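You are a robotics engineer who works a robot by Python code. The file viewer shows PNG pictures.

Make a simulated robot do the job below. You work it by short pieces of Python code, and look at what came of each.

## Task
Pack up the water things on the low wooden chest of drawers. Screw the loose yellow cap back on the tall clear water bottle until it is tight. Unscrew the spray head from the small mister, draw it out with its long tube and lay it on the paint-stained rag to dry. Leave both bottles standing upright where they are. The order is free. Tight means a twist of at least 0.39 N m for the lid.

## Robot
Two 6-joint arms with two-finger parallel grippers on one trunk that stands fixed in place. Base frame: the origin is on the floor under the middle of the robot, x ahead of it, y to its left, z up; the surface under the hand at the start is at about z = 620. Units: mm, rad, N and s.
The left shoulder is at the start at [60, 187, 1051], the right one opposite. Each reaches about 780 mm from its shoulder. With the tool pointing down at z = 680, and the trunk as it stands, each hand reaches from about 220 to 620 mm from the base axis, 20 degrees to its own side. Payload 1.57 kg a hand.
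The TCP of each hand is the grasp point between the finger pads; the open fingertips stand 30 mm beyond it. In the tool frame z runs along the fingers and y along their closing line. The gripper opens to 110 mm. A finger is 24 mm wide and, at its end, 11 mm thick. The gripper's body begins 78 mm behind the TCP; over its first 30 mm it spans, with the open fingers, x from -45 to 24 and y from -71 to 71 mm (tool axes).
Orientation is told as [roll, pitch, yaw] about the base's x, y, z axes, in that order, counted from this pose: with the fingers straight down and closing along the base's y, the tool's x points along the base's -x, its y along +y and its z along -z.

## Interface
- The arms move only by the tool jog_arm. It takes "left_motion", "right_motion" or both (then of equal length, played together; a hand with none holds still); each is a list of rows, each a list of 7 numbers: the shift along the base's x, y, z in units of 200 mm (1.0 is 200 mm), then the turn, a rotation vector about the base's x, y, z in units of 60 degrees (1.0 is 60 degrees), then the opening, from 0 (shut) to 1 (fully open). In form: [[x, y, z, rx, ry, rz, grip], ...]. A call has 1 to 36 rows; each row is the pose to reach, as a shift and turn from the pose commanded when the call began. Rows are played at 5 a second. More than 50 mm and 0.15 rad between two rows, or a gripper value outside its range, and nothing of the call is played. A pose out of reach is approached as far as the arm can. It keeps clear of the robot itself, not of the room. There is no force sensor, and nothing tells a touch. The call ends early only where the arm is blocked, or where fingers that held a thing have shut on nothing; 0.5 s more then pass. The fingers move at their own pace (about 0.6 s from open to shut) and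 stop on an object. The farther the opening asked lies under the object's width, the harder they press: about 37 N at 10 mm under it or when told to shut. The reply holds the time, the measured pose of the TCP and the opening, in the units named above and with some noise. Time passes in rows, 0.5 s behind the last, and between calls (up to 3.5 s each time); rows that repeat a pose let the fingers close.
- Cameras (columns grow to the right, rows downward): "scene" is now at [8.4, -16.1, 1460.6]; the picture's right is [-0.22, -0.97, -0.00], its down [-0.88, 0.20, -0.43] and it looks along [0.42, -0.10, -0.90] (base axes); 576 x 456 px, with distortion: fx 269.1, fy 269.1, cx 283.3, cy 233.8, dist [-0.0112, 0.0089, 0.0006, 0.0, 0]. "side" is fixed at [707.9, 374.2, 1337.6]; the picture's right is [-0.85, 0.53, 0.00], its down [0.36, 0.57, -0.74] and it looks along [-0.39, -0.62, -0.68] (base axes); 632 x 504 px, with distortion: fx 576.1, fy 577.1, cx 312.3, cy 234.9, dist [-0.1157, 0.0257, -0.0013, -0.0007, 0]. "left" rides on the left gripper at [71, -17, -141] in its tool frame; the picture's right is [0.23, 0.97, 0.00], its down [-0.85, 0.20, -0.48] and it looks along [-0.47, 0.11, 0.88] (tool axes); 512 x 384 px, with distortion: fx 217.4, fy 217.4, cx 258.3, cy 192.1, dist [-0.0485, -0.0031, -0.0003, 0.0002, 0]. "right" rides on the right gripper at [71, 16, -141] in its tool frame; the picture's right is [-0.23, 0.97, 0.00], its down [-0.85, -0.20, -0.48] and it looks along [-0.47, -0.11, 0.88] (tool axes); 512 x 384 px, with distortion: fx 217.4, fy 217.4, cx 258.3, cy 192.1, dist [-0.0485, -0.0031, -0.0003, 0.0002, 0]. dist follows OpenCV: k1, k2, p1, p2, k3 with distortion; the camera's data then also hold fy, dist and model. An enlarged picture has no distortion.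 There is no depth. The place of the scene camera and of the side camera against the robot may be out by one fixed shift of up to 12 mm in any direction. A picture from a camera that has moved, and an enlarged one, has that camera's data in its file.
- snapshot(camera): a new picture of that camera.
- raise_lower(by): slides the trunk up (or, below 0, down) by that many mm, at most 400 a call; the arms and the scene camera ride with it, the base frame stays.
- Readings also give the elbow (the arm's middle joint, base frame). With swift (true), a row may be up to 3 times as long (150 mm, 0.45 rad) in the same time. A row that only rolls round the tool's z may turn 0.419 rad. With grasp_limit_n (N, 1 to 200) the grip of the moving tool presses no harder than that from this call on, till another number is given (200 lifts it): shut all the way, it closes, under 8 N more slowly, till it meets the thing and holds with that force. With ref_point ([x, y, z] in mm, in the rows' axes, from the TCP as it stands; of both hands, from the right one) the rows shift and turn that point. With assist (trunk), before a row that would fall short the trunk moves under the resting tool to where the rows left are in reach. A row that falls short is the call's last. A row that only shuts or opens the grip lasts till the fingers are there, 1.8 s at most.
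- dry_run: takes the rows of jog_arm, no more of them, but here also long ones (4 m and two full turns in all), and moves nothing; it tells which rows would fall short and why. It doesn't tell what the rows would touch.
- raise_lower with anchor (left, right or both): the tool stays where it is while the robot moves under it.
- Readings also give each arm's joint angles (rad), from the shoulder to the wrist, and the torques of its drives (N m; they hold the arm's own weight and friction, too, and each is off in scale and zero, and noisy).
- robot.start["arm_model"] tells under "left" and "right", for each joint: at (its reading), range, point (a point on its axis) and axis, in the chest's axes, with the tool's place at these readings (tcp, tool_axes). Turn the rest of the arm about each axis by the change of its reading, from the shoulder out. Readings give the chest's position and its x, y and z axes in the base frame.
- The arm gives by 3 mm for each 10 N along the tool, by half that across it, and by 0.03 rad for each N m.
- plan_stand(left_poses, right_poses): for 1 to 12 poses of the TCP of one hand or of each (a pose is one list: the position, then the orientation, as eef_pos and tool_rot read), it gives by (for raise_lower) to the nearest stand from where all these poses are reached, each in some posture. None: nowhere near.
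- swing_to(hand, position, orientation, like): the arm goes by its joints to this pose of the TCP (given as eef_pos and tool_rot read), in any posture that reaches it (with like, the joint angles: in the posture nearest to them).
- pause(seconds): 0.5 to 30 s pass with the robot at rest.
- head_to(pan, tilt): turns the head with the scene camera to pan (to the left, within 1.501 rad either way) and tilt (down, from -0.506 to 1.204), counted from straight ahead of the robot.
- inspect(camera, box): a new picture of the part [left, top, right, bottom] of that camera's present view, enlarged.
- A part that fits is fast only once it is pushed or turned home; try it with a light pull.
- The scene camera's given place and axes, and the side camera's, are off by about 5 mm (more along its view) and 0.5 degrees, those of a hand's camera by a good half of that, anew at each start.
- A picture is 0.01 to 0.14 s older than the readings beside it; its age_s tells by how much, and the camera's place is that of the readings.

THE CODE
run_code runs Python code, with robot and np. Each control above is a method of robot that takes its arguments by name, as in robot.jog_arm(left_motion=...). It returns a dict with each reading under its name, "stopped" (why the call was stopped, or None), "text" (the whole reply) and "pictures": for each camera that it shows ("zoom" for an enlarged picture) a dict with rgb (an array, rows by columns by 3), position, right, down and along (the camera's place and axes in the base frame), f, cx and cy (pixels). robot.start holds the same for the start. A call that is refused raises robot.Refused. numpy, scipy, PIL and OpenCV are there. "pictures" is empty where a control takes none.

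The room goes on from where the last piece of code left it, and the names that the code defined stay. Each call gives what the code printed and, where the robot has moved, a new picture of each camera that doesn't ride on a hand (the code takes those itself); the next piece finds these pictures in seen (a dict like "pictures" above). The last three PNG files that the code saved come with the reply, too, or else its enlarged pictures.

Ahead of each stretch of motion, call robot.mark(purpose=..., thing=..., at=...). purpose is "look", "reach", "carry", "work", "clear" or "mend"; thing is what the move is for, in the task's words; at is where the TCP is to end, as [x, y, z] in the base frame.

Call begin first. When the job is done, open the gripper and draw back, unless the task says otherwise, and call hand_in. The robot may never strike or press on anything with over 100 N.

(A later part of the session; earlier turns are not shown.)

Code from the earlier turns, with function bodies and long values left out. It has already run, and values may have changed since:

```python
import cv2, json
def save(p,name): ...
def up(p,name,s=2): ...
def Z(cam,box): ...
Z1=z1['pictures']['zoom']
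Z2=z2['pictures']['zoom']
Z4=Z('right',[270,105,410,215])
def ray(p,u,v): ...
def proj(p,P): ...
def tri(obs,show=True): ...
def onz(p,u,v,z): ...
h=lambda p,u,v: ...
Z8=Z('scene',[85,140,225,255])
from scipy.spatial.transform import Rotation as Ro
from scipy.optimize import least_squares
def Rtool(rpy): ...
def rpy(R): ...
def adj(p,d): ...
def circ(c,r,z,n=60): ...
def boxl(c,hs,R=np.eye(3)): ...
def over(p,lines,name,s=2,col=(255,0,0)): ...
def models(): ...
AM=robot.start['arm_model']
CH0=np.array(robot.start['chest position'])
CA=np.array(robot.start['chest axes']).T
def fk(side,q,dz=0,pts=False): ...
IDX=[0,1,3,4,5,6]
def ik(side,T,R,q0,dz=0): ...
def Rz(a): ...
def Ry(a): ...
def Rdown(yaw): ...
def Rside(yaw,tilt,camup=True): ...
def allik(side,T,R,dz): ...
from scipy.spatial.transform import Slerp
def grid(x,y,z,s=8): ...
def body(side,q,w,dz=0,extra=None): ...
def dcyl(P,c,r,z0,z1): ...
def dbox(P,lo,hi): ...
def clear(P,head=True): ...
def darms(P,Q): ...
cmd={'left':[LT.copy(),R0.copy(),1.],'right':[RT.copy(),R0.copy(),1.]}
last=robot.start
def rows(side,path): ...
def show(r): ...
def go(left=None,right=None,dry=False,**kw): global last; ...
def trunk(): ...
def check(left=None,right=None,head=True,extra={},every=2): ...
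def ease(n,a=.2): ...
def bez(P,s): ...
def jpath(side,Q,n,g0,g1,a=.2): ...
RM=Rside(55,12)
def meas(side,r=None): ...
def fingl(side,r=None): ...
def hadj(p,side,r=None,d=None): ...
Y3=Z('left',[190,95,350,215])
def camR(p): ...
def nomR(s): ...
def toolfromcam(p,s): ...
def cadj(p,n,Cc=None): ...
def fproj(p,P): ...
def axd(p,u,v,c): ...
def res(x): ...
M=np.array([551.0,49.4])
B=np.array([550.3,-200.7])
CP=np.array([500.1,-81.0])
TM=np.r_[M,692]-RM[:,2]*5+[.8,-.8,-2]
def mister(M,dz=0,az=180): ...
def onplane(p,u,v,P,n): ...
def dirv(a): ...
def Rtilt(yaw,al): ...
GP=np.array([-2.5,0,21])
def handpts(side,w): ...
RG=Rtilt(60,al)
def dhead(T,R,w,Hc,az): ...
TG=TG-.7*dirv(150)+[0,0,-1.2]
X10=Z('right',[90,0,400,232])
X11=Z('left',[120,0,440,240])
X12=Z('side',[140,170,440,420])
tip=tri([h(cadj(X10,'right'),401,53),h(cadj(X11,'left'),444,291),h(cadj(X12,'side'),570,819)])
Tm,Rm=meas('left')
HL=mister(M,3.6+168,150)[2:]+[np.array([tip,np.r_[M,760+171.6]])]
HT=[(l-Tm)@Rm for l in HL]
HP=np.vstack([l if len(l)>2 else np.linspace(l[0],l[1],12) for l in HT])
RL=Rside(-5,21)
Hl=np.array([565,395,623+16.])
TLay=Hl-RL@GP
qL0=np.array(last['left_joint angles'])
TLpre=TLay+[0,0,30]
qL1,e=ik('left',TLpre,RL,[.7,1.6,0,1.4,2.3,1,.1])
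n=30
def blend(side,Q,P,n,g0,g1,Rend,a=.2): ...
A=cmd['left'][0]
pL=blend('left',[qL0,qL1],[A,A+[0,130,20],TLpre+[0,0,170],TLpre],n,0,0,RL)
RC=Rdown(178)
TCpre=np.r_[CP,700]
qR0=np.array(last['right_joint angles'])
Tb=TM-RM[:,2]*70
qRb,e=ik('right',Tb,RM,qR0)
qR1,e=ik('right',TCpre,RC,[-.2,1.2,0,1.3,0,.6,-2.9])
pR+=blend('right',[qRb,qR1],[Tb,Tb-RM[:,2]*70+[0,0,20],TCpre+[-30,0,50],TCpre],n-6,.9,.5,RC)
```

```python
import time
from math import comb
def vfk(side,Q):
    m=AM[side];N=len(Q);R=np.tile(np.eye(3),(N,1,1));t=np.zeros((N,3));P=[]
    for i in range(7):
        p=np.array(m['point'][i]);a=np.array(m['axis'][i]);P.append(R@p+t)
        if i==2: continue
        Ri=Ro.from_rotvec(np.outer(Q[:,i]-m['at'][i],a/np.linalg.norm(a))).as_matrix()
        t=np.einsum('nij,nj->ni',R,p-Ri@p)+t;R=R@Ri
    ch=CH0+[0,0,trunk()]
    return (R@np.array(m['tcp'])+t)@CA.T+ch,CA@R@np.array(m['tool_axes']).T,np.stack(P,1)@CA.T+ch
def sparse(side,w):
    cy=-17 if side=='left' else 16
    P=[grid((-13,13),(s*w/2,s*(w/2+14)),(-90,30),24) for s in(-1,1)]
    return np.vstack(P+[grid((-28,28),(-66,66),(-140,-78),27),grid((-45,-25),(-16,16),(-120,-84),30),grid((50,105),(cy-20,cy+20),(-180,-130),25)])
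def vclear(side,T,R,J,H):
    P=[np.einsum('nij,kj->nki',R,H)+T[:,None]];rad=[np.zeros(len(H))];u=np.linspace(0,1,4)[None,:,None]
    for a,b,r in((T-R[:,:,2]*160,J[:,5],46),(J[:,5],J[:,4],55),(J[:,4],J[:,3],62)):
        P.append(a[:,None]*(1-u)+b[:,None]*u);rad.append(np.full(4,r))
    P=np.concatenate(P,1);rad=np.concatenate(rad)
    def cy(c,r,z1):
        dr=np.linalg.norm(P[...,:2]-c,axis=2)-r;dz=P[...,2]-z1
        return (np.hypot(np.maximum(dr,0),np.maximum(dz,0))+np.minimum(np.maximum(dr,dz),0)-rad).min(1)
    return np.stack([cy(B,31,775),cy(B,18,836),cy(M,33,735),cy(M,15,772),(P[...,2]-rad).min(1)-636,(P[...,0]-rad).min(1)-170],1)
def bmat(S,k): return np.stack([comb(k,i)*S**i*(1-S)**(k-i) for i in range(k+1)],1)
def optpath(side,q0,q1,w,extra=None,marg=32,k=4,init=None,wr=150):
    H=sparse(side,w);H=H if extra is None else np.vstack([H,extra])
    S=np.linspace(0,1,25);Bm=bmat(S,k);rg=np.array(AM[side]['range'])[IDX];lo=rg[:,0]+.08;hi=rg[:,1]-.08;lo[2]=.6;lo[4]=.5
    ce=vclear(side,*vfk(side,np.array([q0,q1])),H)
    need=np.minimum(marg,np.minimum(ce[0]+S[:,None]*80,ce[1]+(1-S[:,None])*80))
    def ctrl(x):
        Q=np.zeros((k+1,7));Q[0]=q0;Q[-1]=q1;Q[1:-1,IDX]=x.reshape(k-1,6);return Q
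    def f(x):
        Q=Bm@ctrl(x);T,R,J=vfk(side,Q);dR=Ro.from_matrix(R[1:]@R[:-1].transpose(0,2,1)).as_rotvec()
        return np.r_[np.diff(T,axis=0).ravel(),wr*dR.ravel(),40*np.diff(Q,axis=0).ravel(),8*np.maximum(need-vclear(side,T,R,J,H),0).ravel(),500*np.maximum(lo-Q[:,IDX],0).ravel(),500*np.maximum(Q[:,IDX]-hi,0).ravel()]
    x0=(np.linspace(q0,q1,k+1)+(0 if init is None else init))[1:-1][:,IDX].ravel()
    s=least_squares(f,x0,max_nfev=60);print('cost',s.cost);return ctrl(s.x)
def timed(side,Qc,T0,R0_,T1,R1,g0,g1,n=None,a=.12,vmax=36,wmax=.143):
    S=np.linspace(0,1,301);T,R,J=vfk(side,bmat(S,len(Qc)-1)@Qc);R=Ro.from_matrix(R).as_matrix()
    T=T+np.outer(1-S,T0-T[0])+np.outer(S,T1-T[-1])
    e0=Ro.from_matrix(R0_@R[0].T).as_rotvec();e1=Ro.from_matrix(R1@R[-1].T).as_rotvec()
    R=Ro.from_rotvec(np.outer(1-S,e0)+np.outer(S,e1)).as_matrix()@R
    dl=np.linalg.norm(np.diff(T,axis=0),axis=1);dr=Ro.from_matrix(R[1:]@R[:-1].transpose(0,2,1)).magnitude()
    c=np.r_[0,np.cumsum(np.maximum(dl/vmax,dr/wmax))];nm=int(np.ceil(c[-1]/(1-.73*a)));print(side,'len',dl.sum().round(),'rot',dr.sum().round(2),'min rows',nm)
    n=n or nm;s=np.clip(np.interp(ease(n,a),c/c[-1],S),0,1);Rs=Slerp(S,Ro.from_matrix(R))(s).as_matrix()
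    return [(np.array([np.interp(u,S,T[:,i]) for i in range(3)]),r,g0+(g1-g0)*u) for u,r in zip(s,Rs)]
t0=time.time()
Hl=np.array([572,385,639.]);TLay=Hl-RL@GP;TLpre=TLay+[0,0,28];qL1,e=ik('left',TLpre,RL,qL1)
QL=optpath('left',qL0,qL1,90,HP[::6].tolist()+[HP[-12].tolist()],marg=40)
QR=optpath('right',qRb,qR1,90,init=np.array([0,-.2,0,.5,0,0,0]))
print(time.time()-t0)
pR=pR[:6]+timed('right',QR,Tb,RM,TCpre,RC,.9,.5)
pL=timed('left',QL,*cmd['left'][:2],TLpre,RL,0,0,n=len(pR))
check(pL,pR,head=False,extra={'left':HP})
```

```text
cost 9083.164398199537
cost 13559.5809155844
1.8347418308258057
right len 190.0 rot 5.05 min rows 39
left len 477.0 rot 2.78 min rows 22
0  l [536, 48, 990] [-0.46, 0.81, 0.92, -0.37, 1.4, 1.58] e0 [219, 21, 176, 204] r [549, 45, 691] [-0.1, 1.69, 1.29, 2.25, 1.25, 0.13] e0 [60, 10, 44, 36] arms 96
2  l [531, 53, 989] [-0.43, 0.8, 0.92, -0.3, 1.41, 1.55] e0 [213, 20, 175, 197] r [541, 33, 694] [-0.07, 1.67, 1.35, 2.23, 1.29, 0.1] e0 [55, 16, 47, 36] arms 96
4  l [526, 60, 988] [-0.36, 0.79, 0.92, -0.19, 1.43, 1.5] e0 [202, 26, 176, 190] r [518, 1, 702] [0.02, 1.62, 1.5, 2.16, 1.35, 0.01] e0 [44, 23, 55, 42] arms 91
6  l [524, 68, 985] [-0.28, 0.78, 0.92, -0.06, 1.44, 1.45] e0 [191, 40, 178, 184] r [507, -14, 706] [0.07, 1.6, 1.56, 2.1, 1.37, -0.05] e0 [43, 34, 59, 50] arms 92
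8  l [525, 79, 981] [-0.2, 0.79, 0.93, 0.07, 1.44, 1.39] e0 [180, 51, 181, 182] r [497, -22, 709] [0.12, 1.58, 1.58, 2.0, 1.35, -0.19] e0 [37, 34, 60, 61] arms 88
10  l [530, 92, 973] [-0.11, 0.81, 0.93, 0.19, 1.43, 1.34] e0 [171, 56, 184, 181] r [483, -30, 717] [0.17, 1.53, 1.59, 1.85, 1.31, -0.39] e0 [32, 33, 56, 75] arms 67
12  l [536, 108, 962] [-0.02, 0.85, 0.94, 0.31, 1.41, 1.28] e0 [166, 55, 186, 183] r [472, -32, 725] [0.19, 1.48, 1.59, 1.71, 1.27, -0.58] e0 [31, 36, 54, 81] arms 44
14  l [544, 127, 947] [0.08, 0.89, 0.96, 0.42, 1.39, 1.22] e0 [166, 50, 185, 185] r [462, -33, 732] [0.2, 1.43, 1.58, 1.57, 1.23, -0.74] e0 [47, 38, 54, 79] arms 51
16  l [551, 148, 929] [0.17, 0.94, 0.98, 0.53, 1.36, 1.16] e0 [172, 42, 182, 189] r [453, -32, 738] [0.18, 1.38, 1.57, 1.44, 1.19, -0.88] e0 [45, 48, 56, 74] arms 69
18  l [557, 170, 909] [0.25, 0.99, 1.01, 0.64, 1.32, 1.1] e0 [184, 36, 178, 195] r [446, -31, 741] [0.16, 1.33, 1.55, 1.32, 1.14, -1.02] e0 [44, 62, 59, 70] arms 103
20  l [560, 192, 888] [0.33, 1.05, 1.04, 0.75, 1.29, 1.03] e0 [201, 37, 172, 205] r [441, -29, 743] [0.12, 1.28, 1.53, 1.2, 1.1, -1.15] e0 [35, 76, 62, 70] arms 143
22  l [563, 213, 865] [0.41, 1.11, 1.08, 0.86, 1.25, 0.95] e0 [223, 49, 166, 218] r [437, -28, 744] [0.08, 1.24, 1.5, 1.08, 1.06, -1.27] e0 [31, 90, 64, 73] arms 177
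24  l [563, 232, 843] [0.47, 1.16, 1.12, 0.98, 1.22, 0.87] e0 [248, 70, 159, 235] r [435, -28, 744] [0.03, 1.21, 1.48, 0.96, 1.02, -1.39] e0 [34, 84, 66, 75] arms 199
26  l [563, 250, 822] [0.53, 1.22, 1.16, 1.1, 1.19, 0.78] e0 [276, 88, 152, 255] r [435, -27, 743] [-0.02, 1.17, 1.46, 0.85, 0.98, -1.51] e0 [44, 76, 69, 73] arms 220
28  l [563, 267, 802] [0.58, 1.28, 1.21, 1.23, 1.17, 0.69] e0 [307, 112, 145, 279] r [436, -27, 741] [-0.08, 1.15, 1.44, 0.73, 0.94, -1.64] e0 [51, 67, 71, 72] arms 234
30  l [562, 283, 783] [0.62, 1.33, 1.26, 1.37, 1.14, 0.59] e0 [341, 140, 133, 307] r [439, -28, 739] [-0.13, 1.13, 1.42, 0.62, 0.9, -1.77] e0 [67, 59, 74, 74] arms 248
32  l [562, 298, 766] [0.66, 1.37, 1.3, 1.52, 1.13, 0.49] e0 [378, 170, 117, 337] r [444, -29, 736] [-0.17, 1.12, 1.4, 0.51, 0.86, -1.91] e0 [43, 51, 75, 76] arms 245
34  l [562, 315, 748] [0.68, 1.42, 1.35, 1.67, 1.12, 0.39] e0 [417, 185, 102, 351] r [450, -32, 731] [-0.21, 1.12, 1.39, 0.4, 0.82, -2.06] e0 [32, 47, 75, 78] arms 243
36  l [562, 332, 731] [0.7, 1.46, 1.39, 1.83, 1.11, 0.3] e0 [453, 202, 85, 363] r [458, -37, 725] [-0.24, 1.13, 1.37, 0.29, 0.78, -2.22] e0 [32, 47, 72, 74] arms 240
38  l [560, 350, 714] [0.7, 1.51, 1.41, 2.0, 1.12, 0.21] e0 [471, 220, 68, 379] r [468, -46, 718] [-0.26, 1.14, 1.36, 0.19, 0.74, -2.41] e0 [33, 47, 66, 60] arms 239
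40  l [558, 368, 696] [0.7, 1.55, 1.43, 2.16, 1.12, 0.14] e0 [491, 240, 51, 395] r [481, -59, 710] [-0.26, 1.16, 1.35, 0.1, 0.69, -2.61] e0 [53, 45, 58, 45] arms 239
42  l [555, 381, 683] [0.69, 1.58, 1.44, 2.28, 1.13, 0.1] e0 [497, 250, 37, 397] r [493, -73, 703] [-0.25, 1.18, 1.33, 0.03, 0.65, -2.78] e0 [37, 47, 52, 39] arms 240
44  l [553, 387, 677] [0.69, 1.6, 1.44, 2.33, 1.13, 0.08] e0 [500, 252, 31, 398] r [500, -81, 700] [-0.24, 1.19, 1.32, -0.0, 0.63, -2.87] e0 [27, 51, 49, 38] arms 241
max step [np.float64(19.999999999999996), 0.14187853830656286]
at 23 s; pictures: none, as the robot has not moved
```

```python
RC=Rdown(-10);TCpre=np.r_[CP,695]
qR1,e=ik('right',TCpre,RC,[-.2,1.2,0,1.3,0,.6,.3])
QR=optpath('right',qRb,qR1,90,marg=45,init=np.array([0,-.2,0,.5,0,0,0]))
QL=optpath('left',qL0,qL1,90,HP[::6].tolist()+[HP[-12].tolist()],marg=55)
pR=pR[:5]+[(Tb,RM,.9)]+timed('right',QR,Tb,RM,TCpre,RC,.9,.48,n=21)
pL=timed('left',QL,*cmd['left'][:2],TLpre,RL,0,0,n=len(pR))
check(pL,pR,head=False,extra={'left':HP})
go(pL,pR,dry=True);
```

```text
cost 3445.7224217789226
cost 9202.70086043539
right len 161.0 rot 2.3 min rows 18
left len 490.0 rot 2.68 min rows 21
0  l [539, 49, 991] [-0.45, 0.82, 0.89, -0.36, 1.41, 1.57] e0 [217, 22, 177, 204] r [549, 45, 691] [-0.1, 1.69, 1.29, 2.25, 1.25, 0.13] e0 [60, 10, 44, 36] arms 97
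2  l [549, 58, 994] [-0.36, 0.87, 0.75, -0.21, 1.48, 1.53] e0 [201, 26, 181, 200] r [541, 33, 694] [-0.07, 1.67, 1.35, 2.23, 1.29, 0.1] e0 [55, 16, 47, 36] arms 98
4  l [561, 75, 985] [-0.23, 0.93, 0.63, -0.02, 1.52, 1.49] e0 [184, 34, 181, 194] r [518, 1, 702] [0.02, 1.62, 1.5, 2.16, 1.35, 0.01] e0 [44, 23, 55, 42] arms 93
6  l [573, 98, 966] [-0.09, 1.0, 0.59, 0.17, 1.52, 1.47] e0 [176, 41, 176, 190] r [502, -16, 706] [0.08, 1.58, 1.6, 2.09, 1.35, -0.05] e0 [45, 34, 62, 55] arms 88
8  l [584, 125, 942] [0.04, 1.06, 0.6, 0.35, 1.48, 1.44] e0 [178, 48, 170, 192] r [474, -30, 713] [0.14, 1.44, 1.74, 1.93, 1.21, -0.16] e0 [47, 41, 65, 73] arms 94
10  l [592, 154, 913] [0.16, 1.12, 0.67, 0.52, 1.4, 1.39] e0 [192, 57, 164, 202] r [457, -39, 721] [0.15, 1.32, 1.81, 1.78, 1.06, -0.21] e0 [44, 46, 64, 79] arms 120
12  l [598, 185, 882] [0.28, 1.17, 0.77, 0.7, 1.31, 1.31] e0 [218, 76, 157, 221] r [448, -47, 726] [0.14, 1.21, 1.82, 1.61, 0.91, -0.21] e0 [45, 51, 64, 82] arms 159
14  l [600, 218, 849] [0.39, 1.22, 0.89, 0.89, 1.21, 1.18] e0 [259, 100, 147, 250] r [447, -55, 730] [0.1, 1.13, 1.8, 1.42, 0.78, -0.15] e0 [45, 56, 65, 85] arms 204
16  l [598, 252, 812] [0.49, 1.27, 1.04, 1.11, 1.11, 0.99] e0 [311, 132, 132, 288] r [451, -61, 733] [0.04, 1.07, 1.74, 1.2, 0.68, -0.06] e0 [56, 59, 67, 82] arms 250
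18  l [590, 285, 774] [0.57, 1.34, 1.18, 1.37, 1.03, 0.75] e0 [369, 161, 111, 330] r [459, -65, 734] [-0.02, 1.05, 1.67, 0.94, 0.62, 0.06] e0 [54, 60, 69, 73] arms 250
20  l [580, 314, 738] [0.63, 1.41, 1.3, 1.67, 1.0, 0.49] e0 [429, 185, 86, 350] r [468, -68, 729] [-0.09, 1.06, 1.59, 0.66, 0.59, 0.19] e0 [56, 61, 67, 62] arms 249
22  l [571, 342, 709] [0.66, 1.49, 1.38, 1.96, 1.03, 0.28] e0 [463, 213, 60, 372] r [478, -72, 719] [-0.15, 1.1, 1.49, 0.39, 0.59, 0.3] e0 [55, 63, 61, 51] arms 247
24  l [560, 372, 687] [0.68, 1.56, 1.42, 2.22, 1.09, 0.14] e0 [491, 244, 40, 393] r [491, -78, 704] [-0.21, 1.16, 1.38, 0.13, 0.61, 0.38] e0 [36, 62, 51, 39] arms 243
26  l [553, 387, 677] [0.69, 1.6, 1.44, 2.33, 1.13, 0.08] e0 [500, 252, 31, 398] r [500, -81, 695] [-0.24, 1.2, 1.32, -0.0, 0.62, 0.41] e0 [29, 54, 44, 33] arms 241
max step [np.float64(25.67757483373398), 0.11991962469531806]
every row is in reach
at 23 s; pictures: scene, side
```

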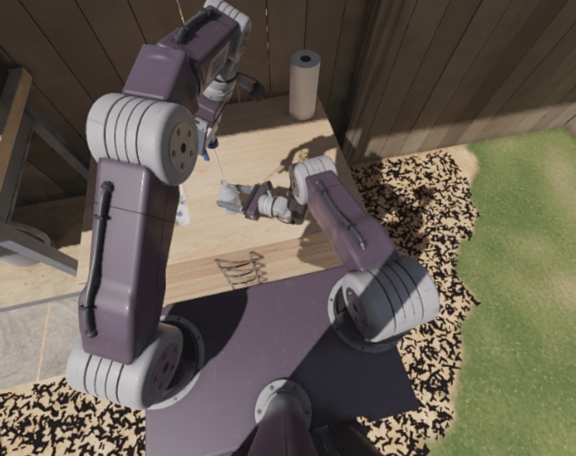

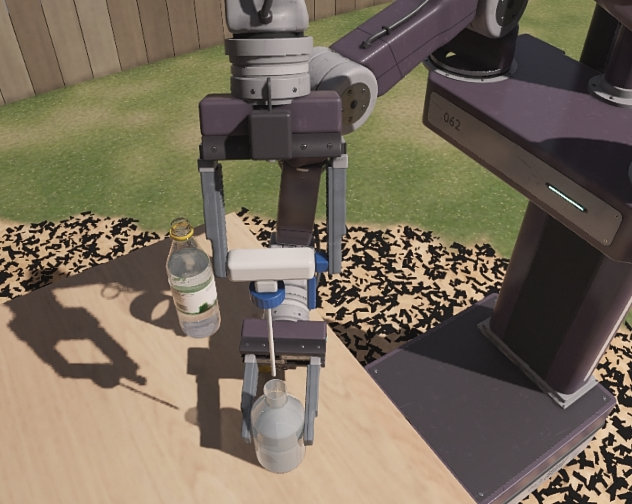

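```python
robot.mark(purpose='clear',thing='small mister',at=[float(v) for v in Tb])
go(right=[(TM,RM,.9)])
pR2=pR[1:];pL=timed('left',QL,*cmd['left'][:2],TLpre,RL,0,0,n=len(pR2))
robot.mark(purpose='carry',thing='spray head to the paint-stained rag',at=[float(v) for v in TLay])
go(pL,pR2)
st3=last
V1=Z('left',[110,0,430,240]);V2=Z('right',[170,90,350,225]);V3=Z('scene',[85,140,225,255])
Tm,Rm=meas('left')
over(cadj(V1,'left'),[l@Rm.T+Tm for l in HT[-1:]],'a.png');over(cadj(V2,'right'),[circ(CP,15,621.5),circ(CP,15,635)]+fingl('right'),'b.png');up(V3,'c.png')
```

```text
t 23.5 stopped None chest [1.1, 0.8, 1050.5]
left [535.0, 47.7, 990.8] err [-1.6  0.7  1. ] [-0.002  0.001 -0.   ] w 89.5 
   q [-0.473, 0.792, 0.0, 0.949, -0.389, 1.391, 1.59] tq [-1.78, -14.88, 0.07, -4.68, -0.48, 0.09, -0.06]
right [547.3, 45.8, 693.1] err [-1.7  1.2  2.1] [ 0.005 -0.001  0.002] w 98.8 
   q [-0.108, 1.677, 0.0, 1.311, 2.257, 1.265, 0.122] tq [-0.72, -12.55, -0.61, -2.09, 0.22, 1.2, -0.06]
left len 490.0 rot 2.68 min rows 21
t 29.9 stopped None chest [2.6, 1.8, 1049.8]
left [552.4, 387.3, 677.7] err [-1.   0.7  0.8] [-0.003  0.004  0.001] w 89.5 
   q [0.689, 1.585, 0.0, 1.452, 2.334, 1.129, 0.084] tq [-1.51, -14.16, 0.05, -2.42, 0.0, 1.41, -0.07]
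right [497.7, -80.4, 697.7] err [-2.4  0.6  2.7] [-0.003  0.001  0.001] w 53.2 
   q [-0.241, 1.189, 0.0, 1.335, 0.0, 0.618, 0.415] tq [-0.41, -12.49, -0.78, -3.05, 0.18, -0.01, -0.06]
at 30 s; pictures: scene, side, a.png, b.png, c.png
```

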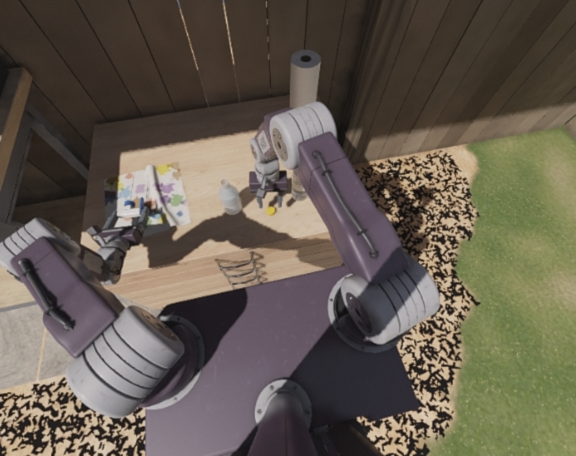

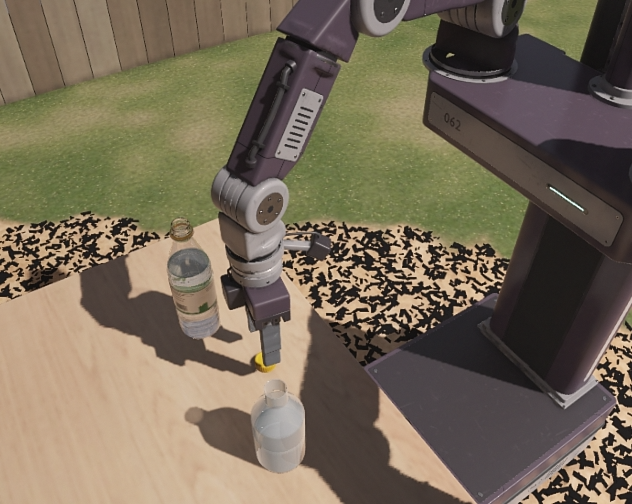

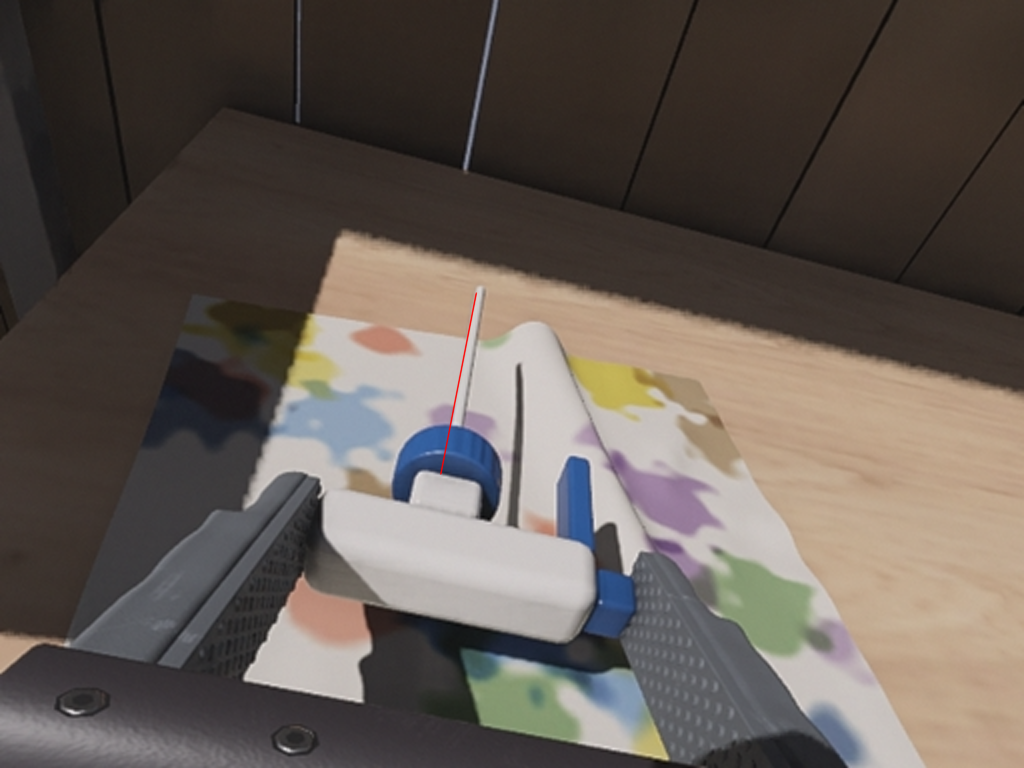

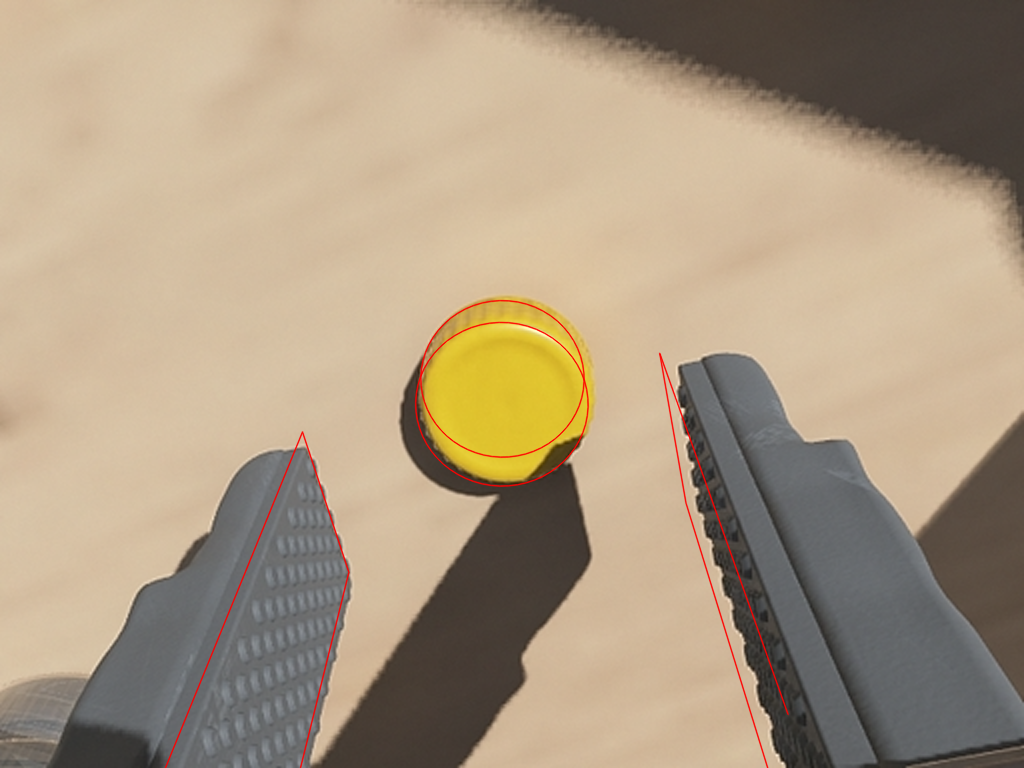

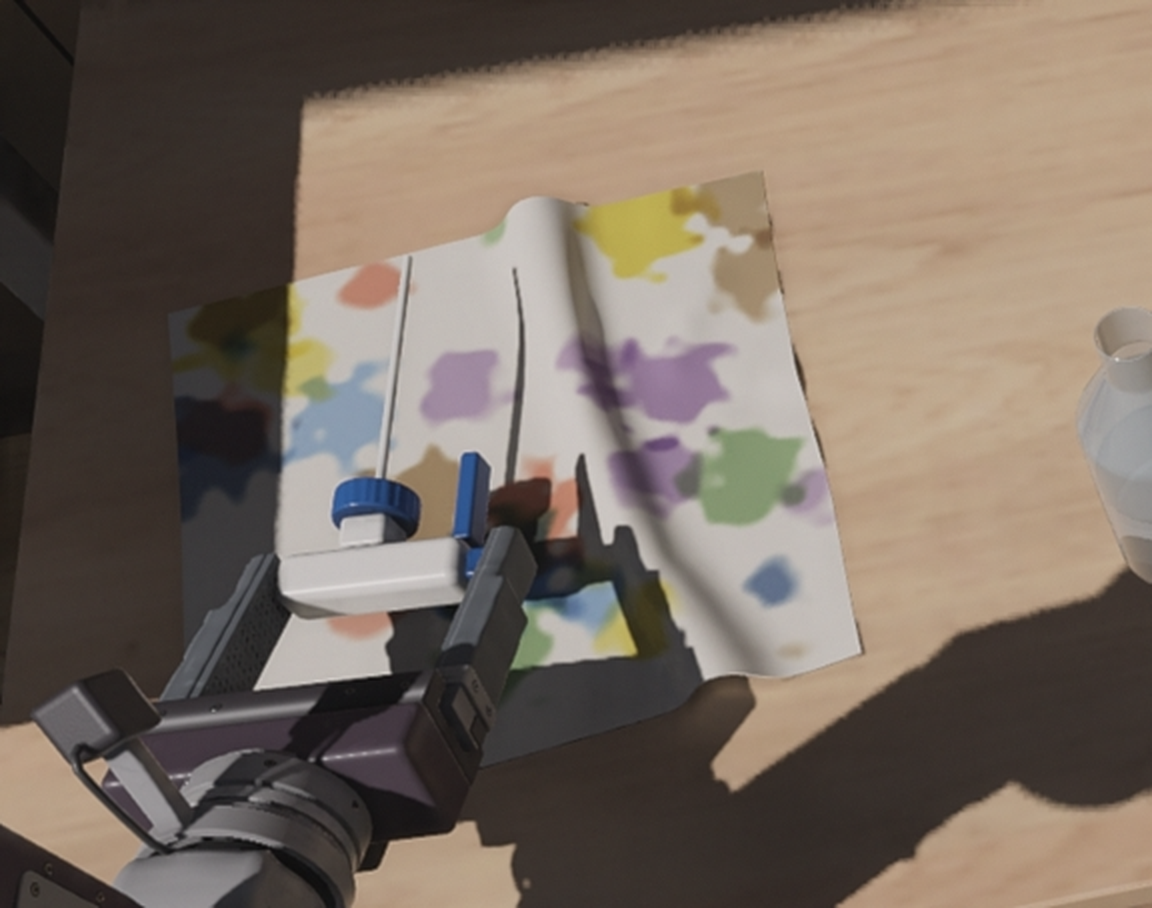

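```python
a=cadj(V1,'left');b=cadj(Z8,'scene')
tri([h(a,818,637),h(b,792,494)]);tri([h(a,384,340),h(b,373,287)]);tri([h(a,193,294),h(b,168,314)]);tri([h(a,699,379),h(b,761,172)]);tri([h(a,537,696),h(b,519,628)])
V4=Z('side',[212,300,317,384]);V5=Z('scene',[225,165,321,241])
def yellow(p):
    hsv=cv2.cvtColor(np.asarray(p['rgb']).astype(np.uint8),cv2.COLOR_RGB2HSV)
    return ((hsv[...,0]>17)&(hsv[...,0]<35)&(hsv[...,1]>125)&(hsv[...,2]>60)).astype(np.uint8)
print(tri([h(cadj(V2,'right'),507,402),(cadj(Z2,'side'),240,103),(cadj(Z1,'scene'),313,325),h(cadj(Z4,'right'),614,138),h(cadj(Y3,'left'),825,435)]))
print(onz(*h(cadj(V2,'right'),507,402),634.5),toolfromcam(V2,'right')[0])
Lc=[circ(CP,15,621.5),circ(CP,15,635)]+fingl('right')
over(cadj(V4,'side'),Lc,'a.png');over(cadj(V5,'scene'),Lc,'b.png')
```

```text
[611.5 228.2 622.9] [[-0.6, -0.1, -0.5], [0.6, 0.1, 0.5]]
[781.5 422.6 620.5] [[-0.1, -0.3, -0.3], [0.1, 0.3, 0.3]]
[788.3 521.4 619.4] [[0.0, 0.2, 0.2], [-0.0, -0.2, -0.2]]
[811.  232.1 622.1] [[-0.1, -0.1, -0.1], [0.1, 0.1, 0.1]]
[566.  352.6 623.1] [[-1.0, -0.0, -0.7], [1.0, 0.0, 0.7]]
[500.3 -80.7 634.7] [[-0.4, 0.9, -0.3], [0.3, -0.5, 0.2], [0.1, -0.6, 0.1], [0.4, -0.3, -0.0], [-0.4, 0.5, -0.1]]
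[500.339  -80.7403 634.7106]
[499.8753 -79.8768 634.5   ] [499.5912 -79.4616 697.7977]
at 30 s; pictures: a.png, b.png
```

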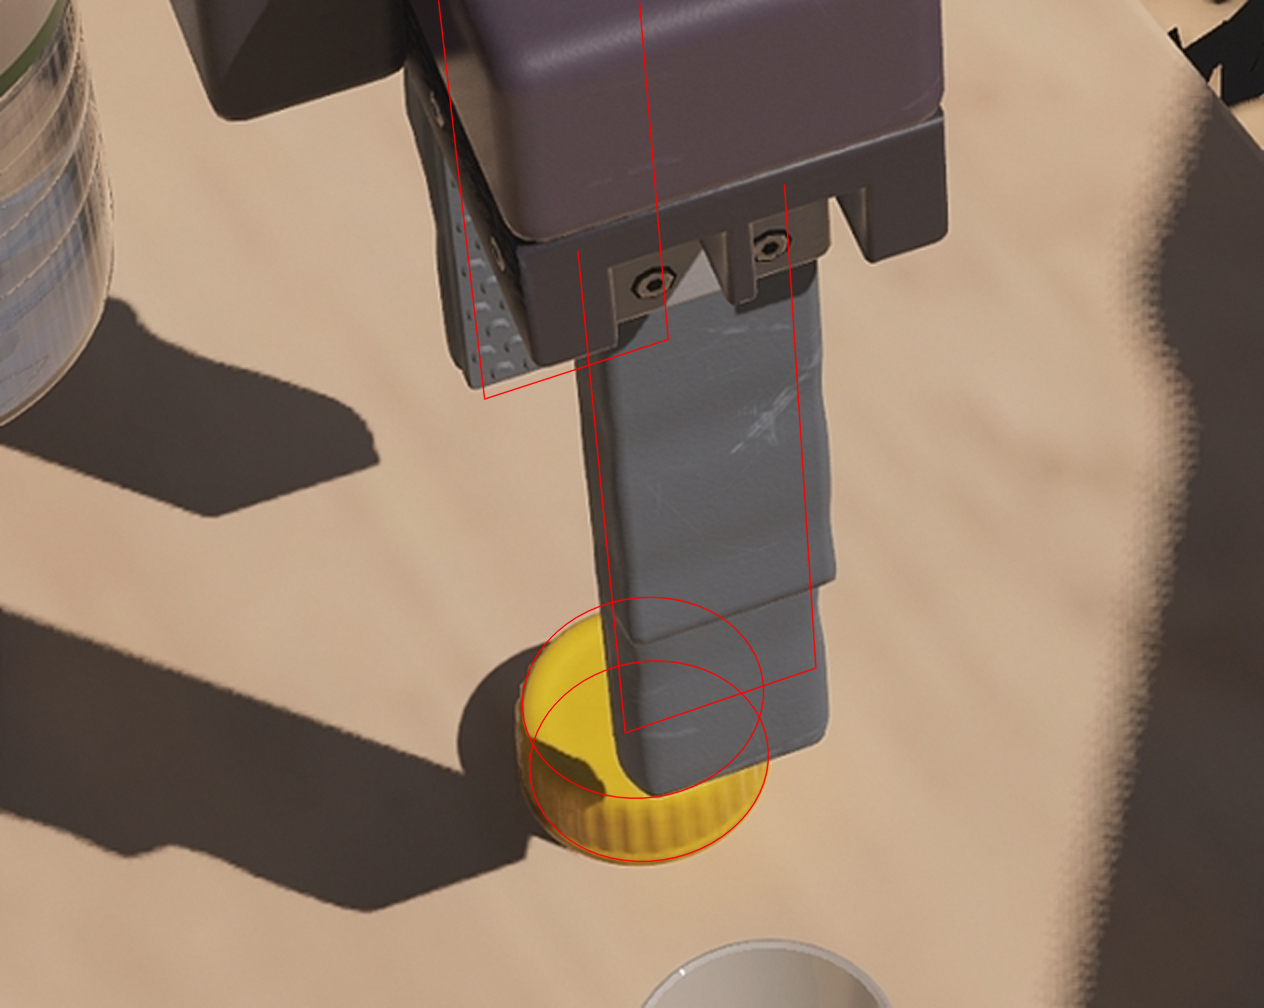

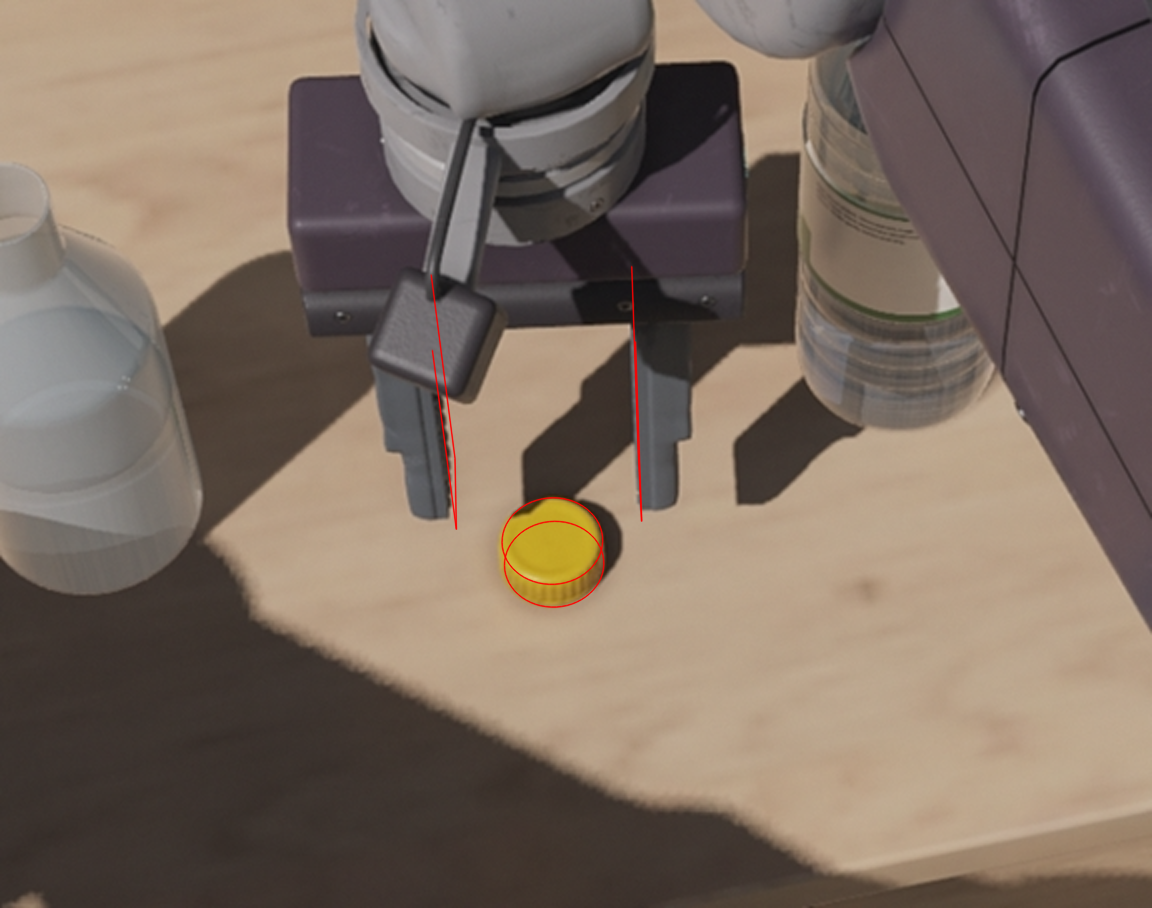

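```python
TC=np.array([501.1,-81.5,650.7]);TLay=TLpre+[0,0,-29.5]
S=ease(5,.45)
robot.mark(purpose='carry',thing='spray head to the paint-stained rag',at=[float(v) for v in TLay])
go([(bez([TLpre,TLay],s),RL,0) for s in S],[(bez([TCpre,TC],s),RC,.48-.1*s) for s in S])
V1=Z('left',[110,0,430,240]);V2=Z('right',[200,110,320,200]);V3=Z('scene',[85,140,225,255]);V4=Z('side',[212,310,317,394])
up(V2,'b.png');up(V3,'c.png');up(V4,'a.png')
```

```text
t 31.4 stopped None chest [2.6, 2.0, 1049.8]
left [552.2, 387.7, 648.1] err [-1.2  1.1  0.7] [-0.004  0.004 -0.001] w 89.5 
   q [0.691, 1.693, 0.0, 1.325, 2.323, 1.115, 0.101] tq [-1.86, -14.38, 0.17, -2.03, 0.17, 1.34, -0.13]
right [499.2, -79.4, 652.2] err [-1.9  2.1  1.5] [-0.002 -0.002  0.001] w 43.1 
   q [-0.239, 1.319, 0.0, 1.243, 0.002, 0.574, 0.414] tq [-0.69, -13.3, -0.51, -2.85, 0.1, -0.07, -0.01]
at 31 s; pictures: scene, side, b.png, c.png, a.png
```

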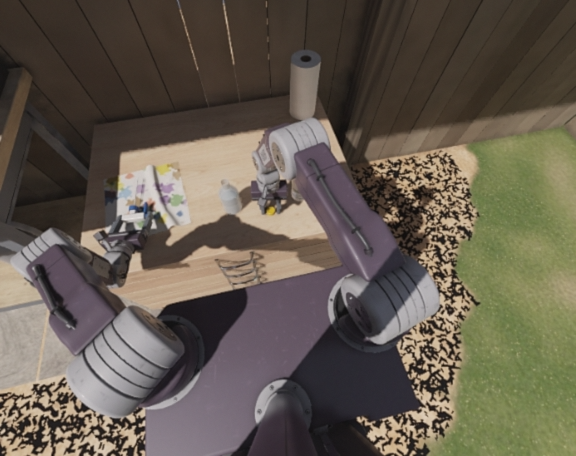

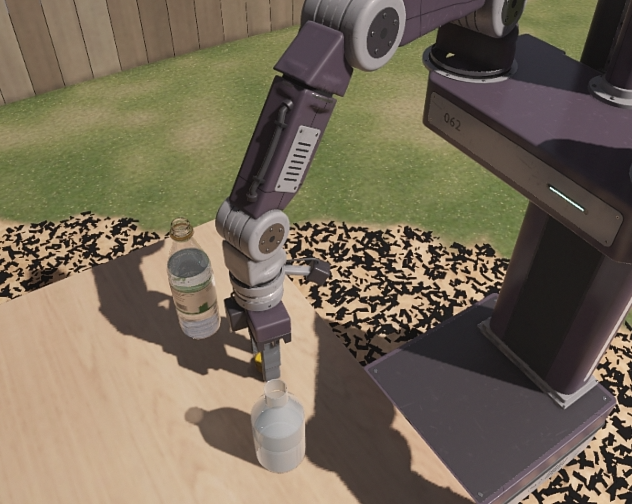

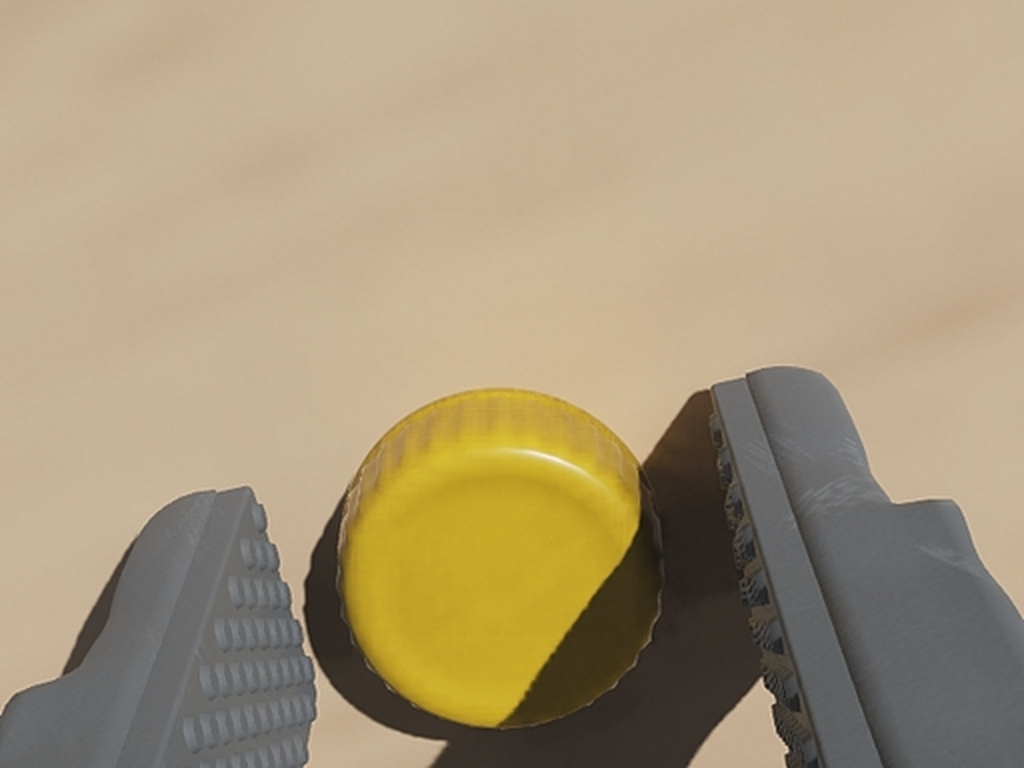

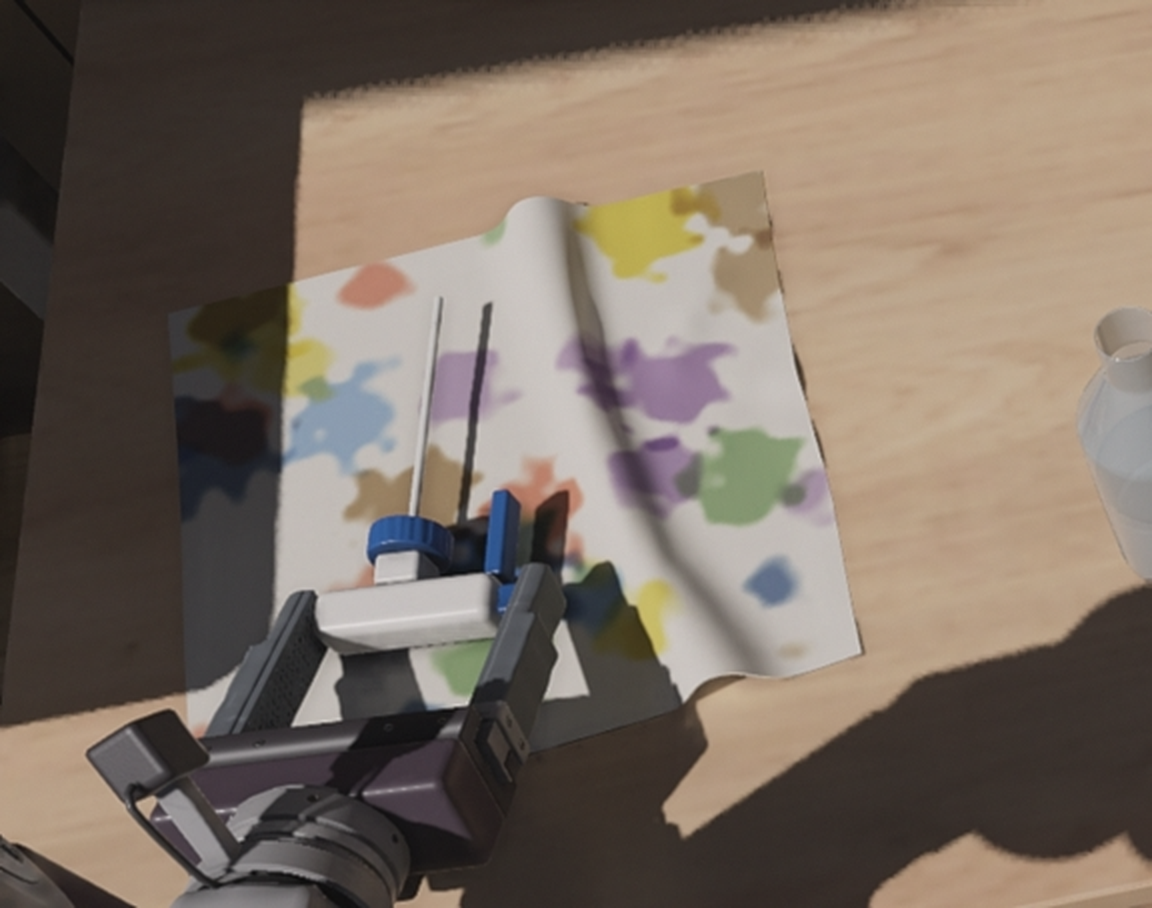

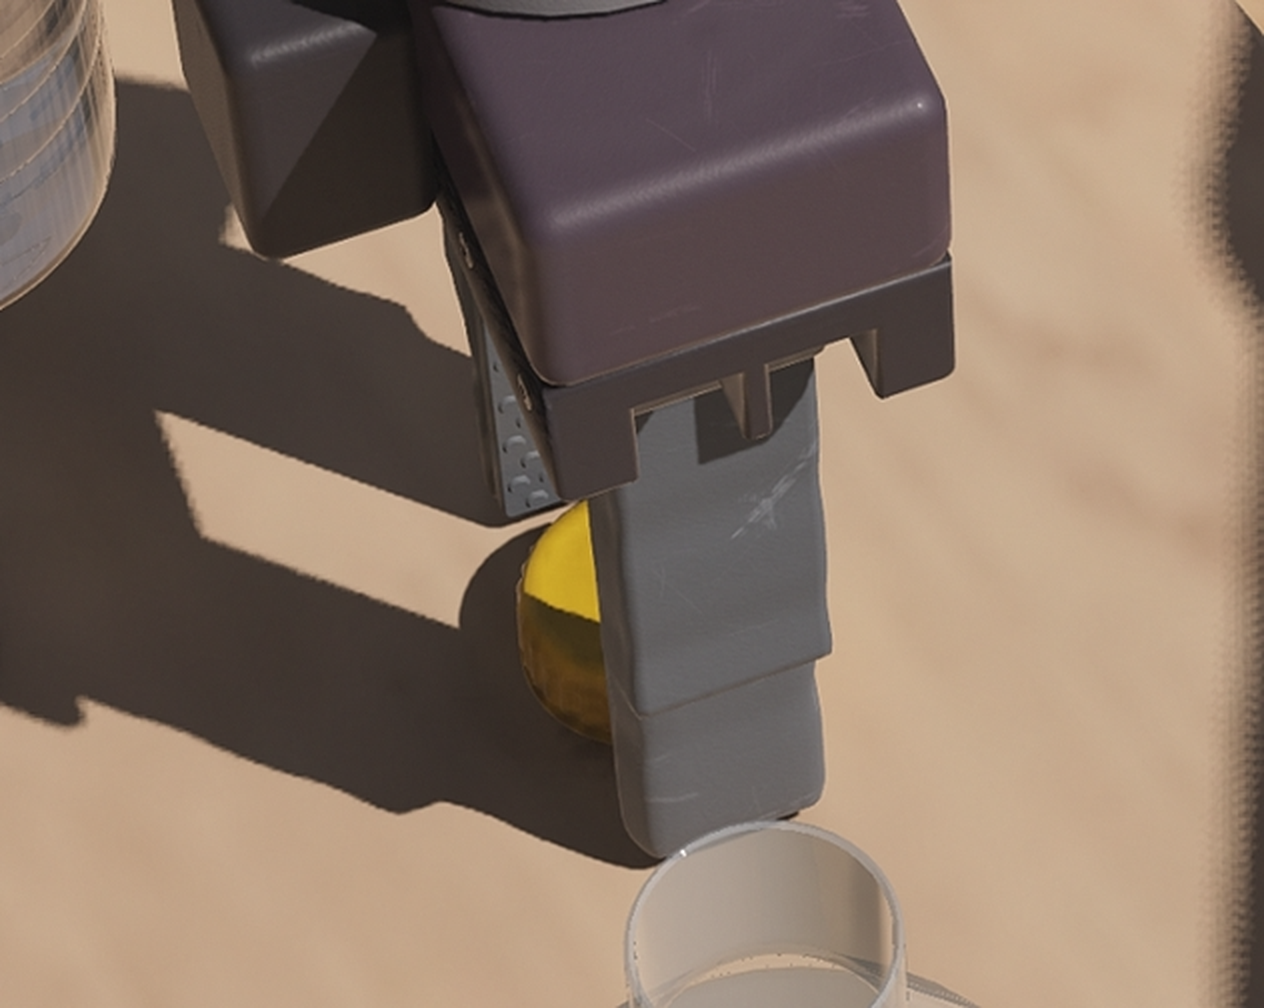

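```python
def intool(p,side,u,v,zt):
    T,R=toolfromcam(p,side);P=onplane(*h(cadj(p,side),u,v),T+R[:,2]*zt,R[:,2]);return R.T@(P-T)
c=intool(V2,'right',500,580,16.5);print(c,intool(V2,'right',250,487,28.2),intool(V2,'right',712,384,28.2))
robot.mark(purpose='clear',thing='spray head on the rag',at=[float(v) for v in TLay])
go(left=[(TLay,RL,1)])
robot.mark(purpose='reach',thing='yellow cap',at=[float(v) for v in TC])
go(right=[(TC,RC,0)],grasp_limit_n=200)
V1=Z('left',[110,0,430,240]);V6=Z('right',[200,120,320,210]);V3=Z('scene',[85,140,225,255])
up(V6,'b.png');up(V3,'c.png');up(V1,'a.png')
```

```text
[ 1.9906 -0.0446 16.5   ] [ 11.7505 -22.6021  28.2   ] [11.9801 22.5951 28.2   ]
t 31.9 stopped None chest [2.6, 1.9, 1049.8]
left [551.8, 387.4, 647.8] err [-1.6  0.8  0.4] [ 0.005  0.004 -0.001] w 110.0 
   q [0.689, 1.693, 0.0, 1.328, 2.33, 1.119, 0.089] tq [-1.74, -13.57, 0.15, -2.31, 0.07, 1.34, -0.05]
right [499.3, -79.4, 652.4] err [-1.8  2.1  1.7] [ 0.004 -0.001  0.001] w 43.1 
   q [-0.239, 1.319, 0.0, 1.244, 0.002, 0.574, 0.414] tq [-0.67, -13.42, -0.61, -3.37, 0.11, 0.0, 0.0]
t 32.9 stopped None chest [2.4, 1.9, 1049.8]
left [551.7, 387.5, 647.8] err [-1.7  0.9  0.4] [ 0.004  0.004 -0.001] w 110.0 
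   q [0.689, 1.693, 0.0, 1.326, 2.33, 1.117, 0.089] tq [-1.77, -13.85, 0.3, -2.33, 0.08, 1.36, -0.1]
right [499.7, -79.7, 652.4] err [-1.4  1.8  1.7] [ 0.002 -0.     0.001] w 30.6 
   q [-0.239, 1.321, 0.0, 1.239, 0.0, 0.578, 0.414] tq [-0.28, -12.37, -0.81, -2.41, 0.08, 0.12, 0.0]
at 33 s; pictures: scene, side, b.png, c.png, a.png
```

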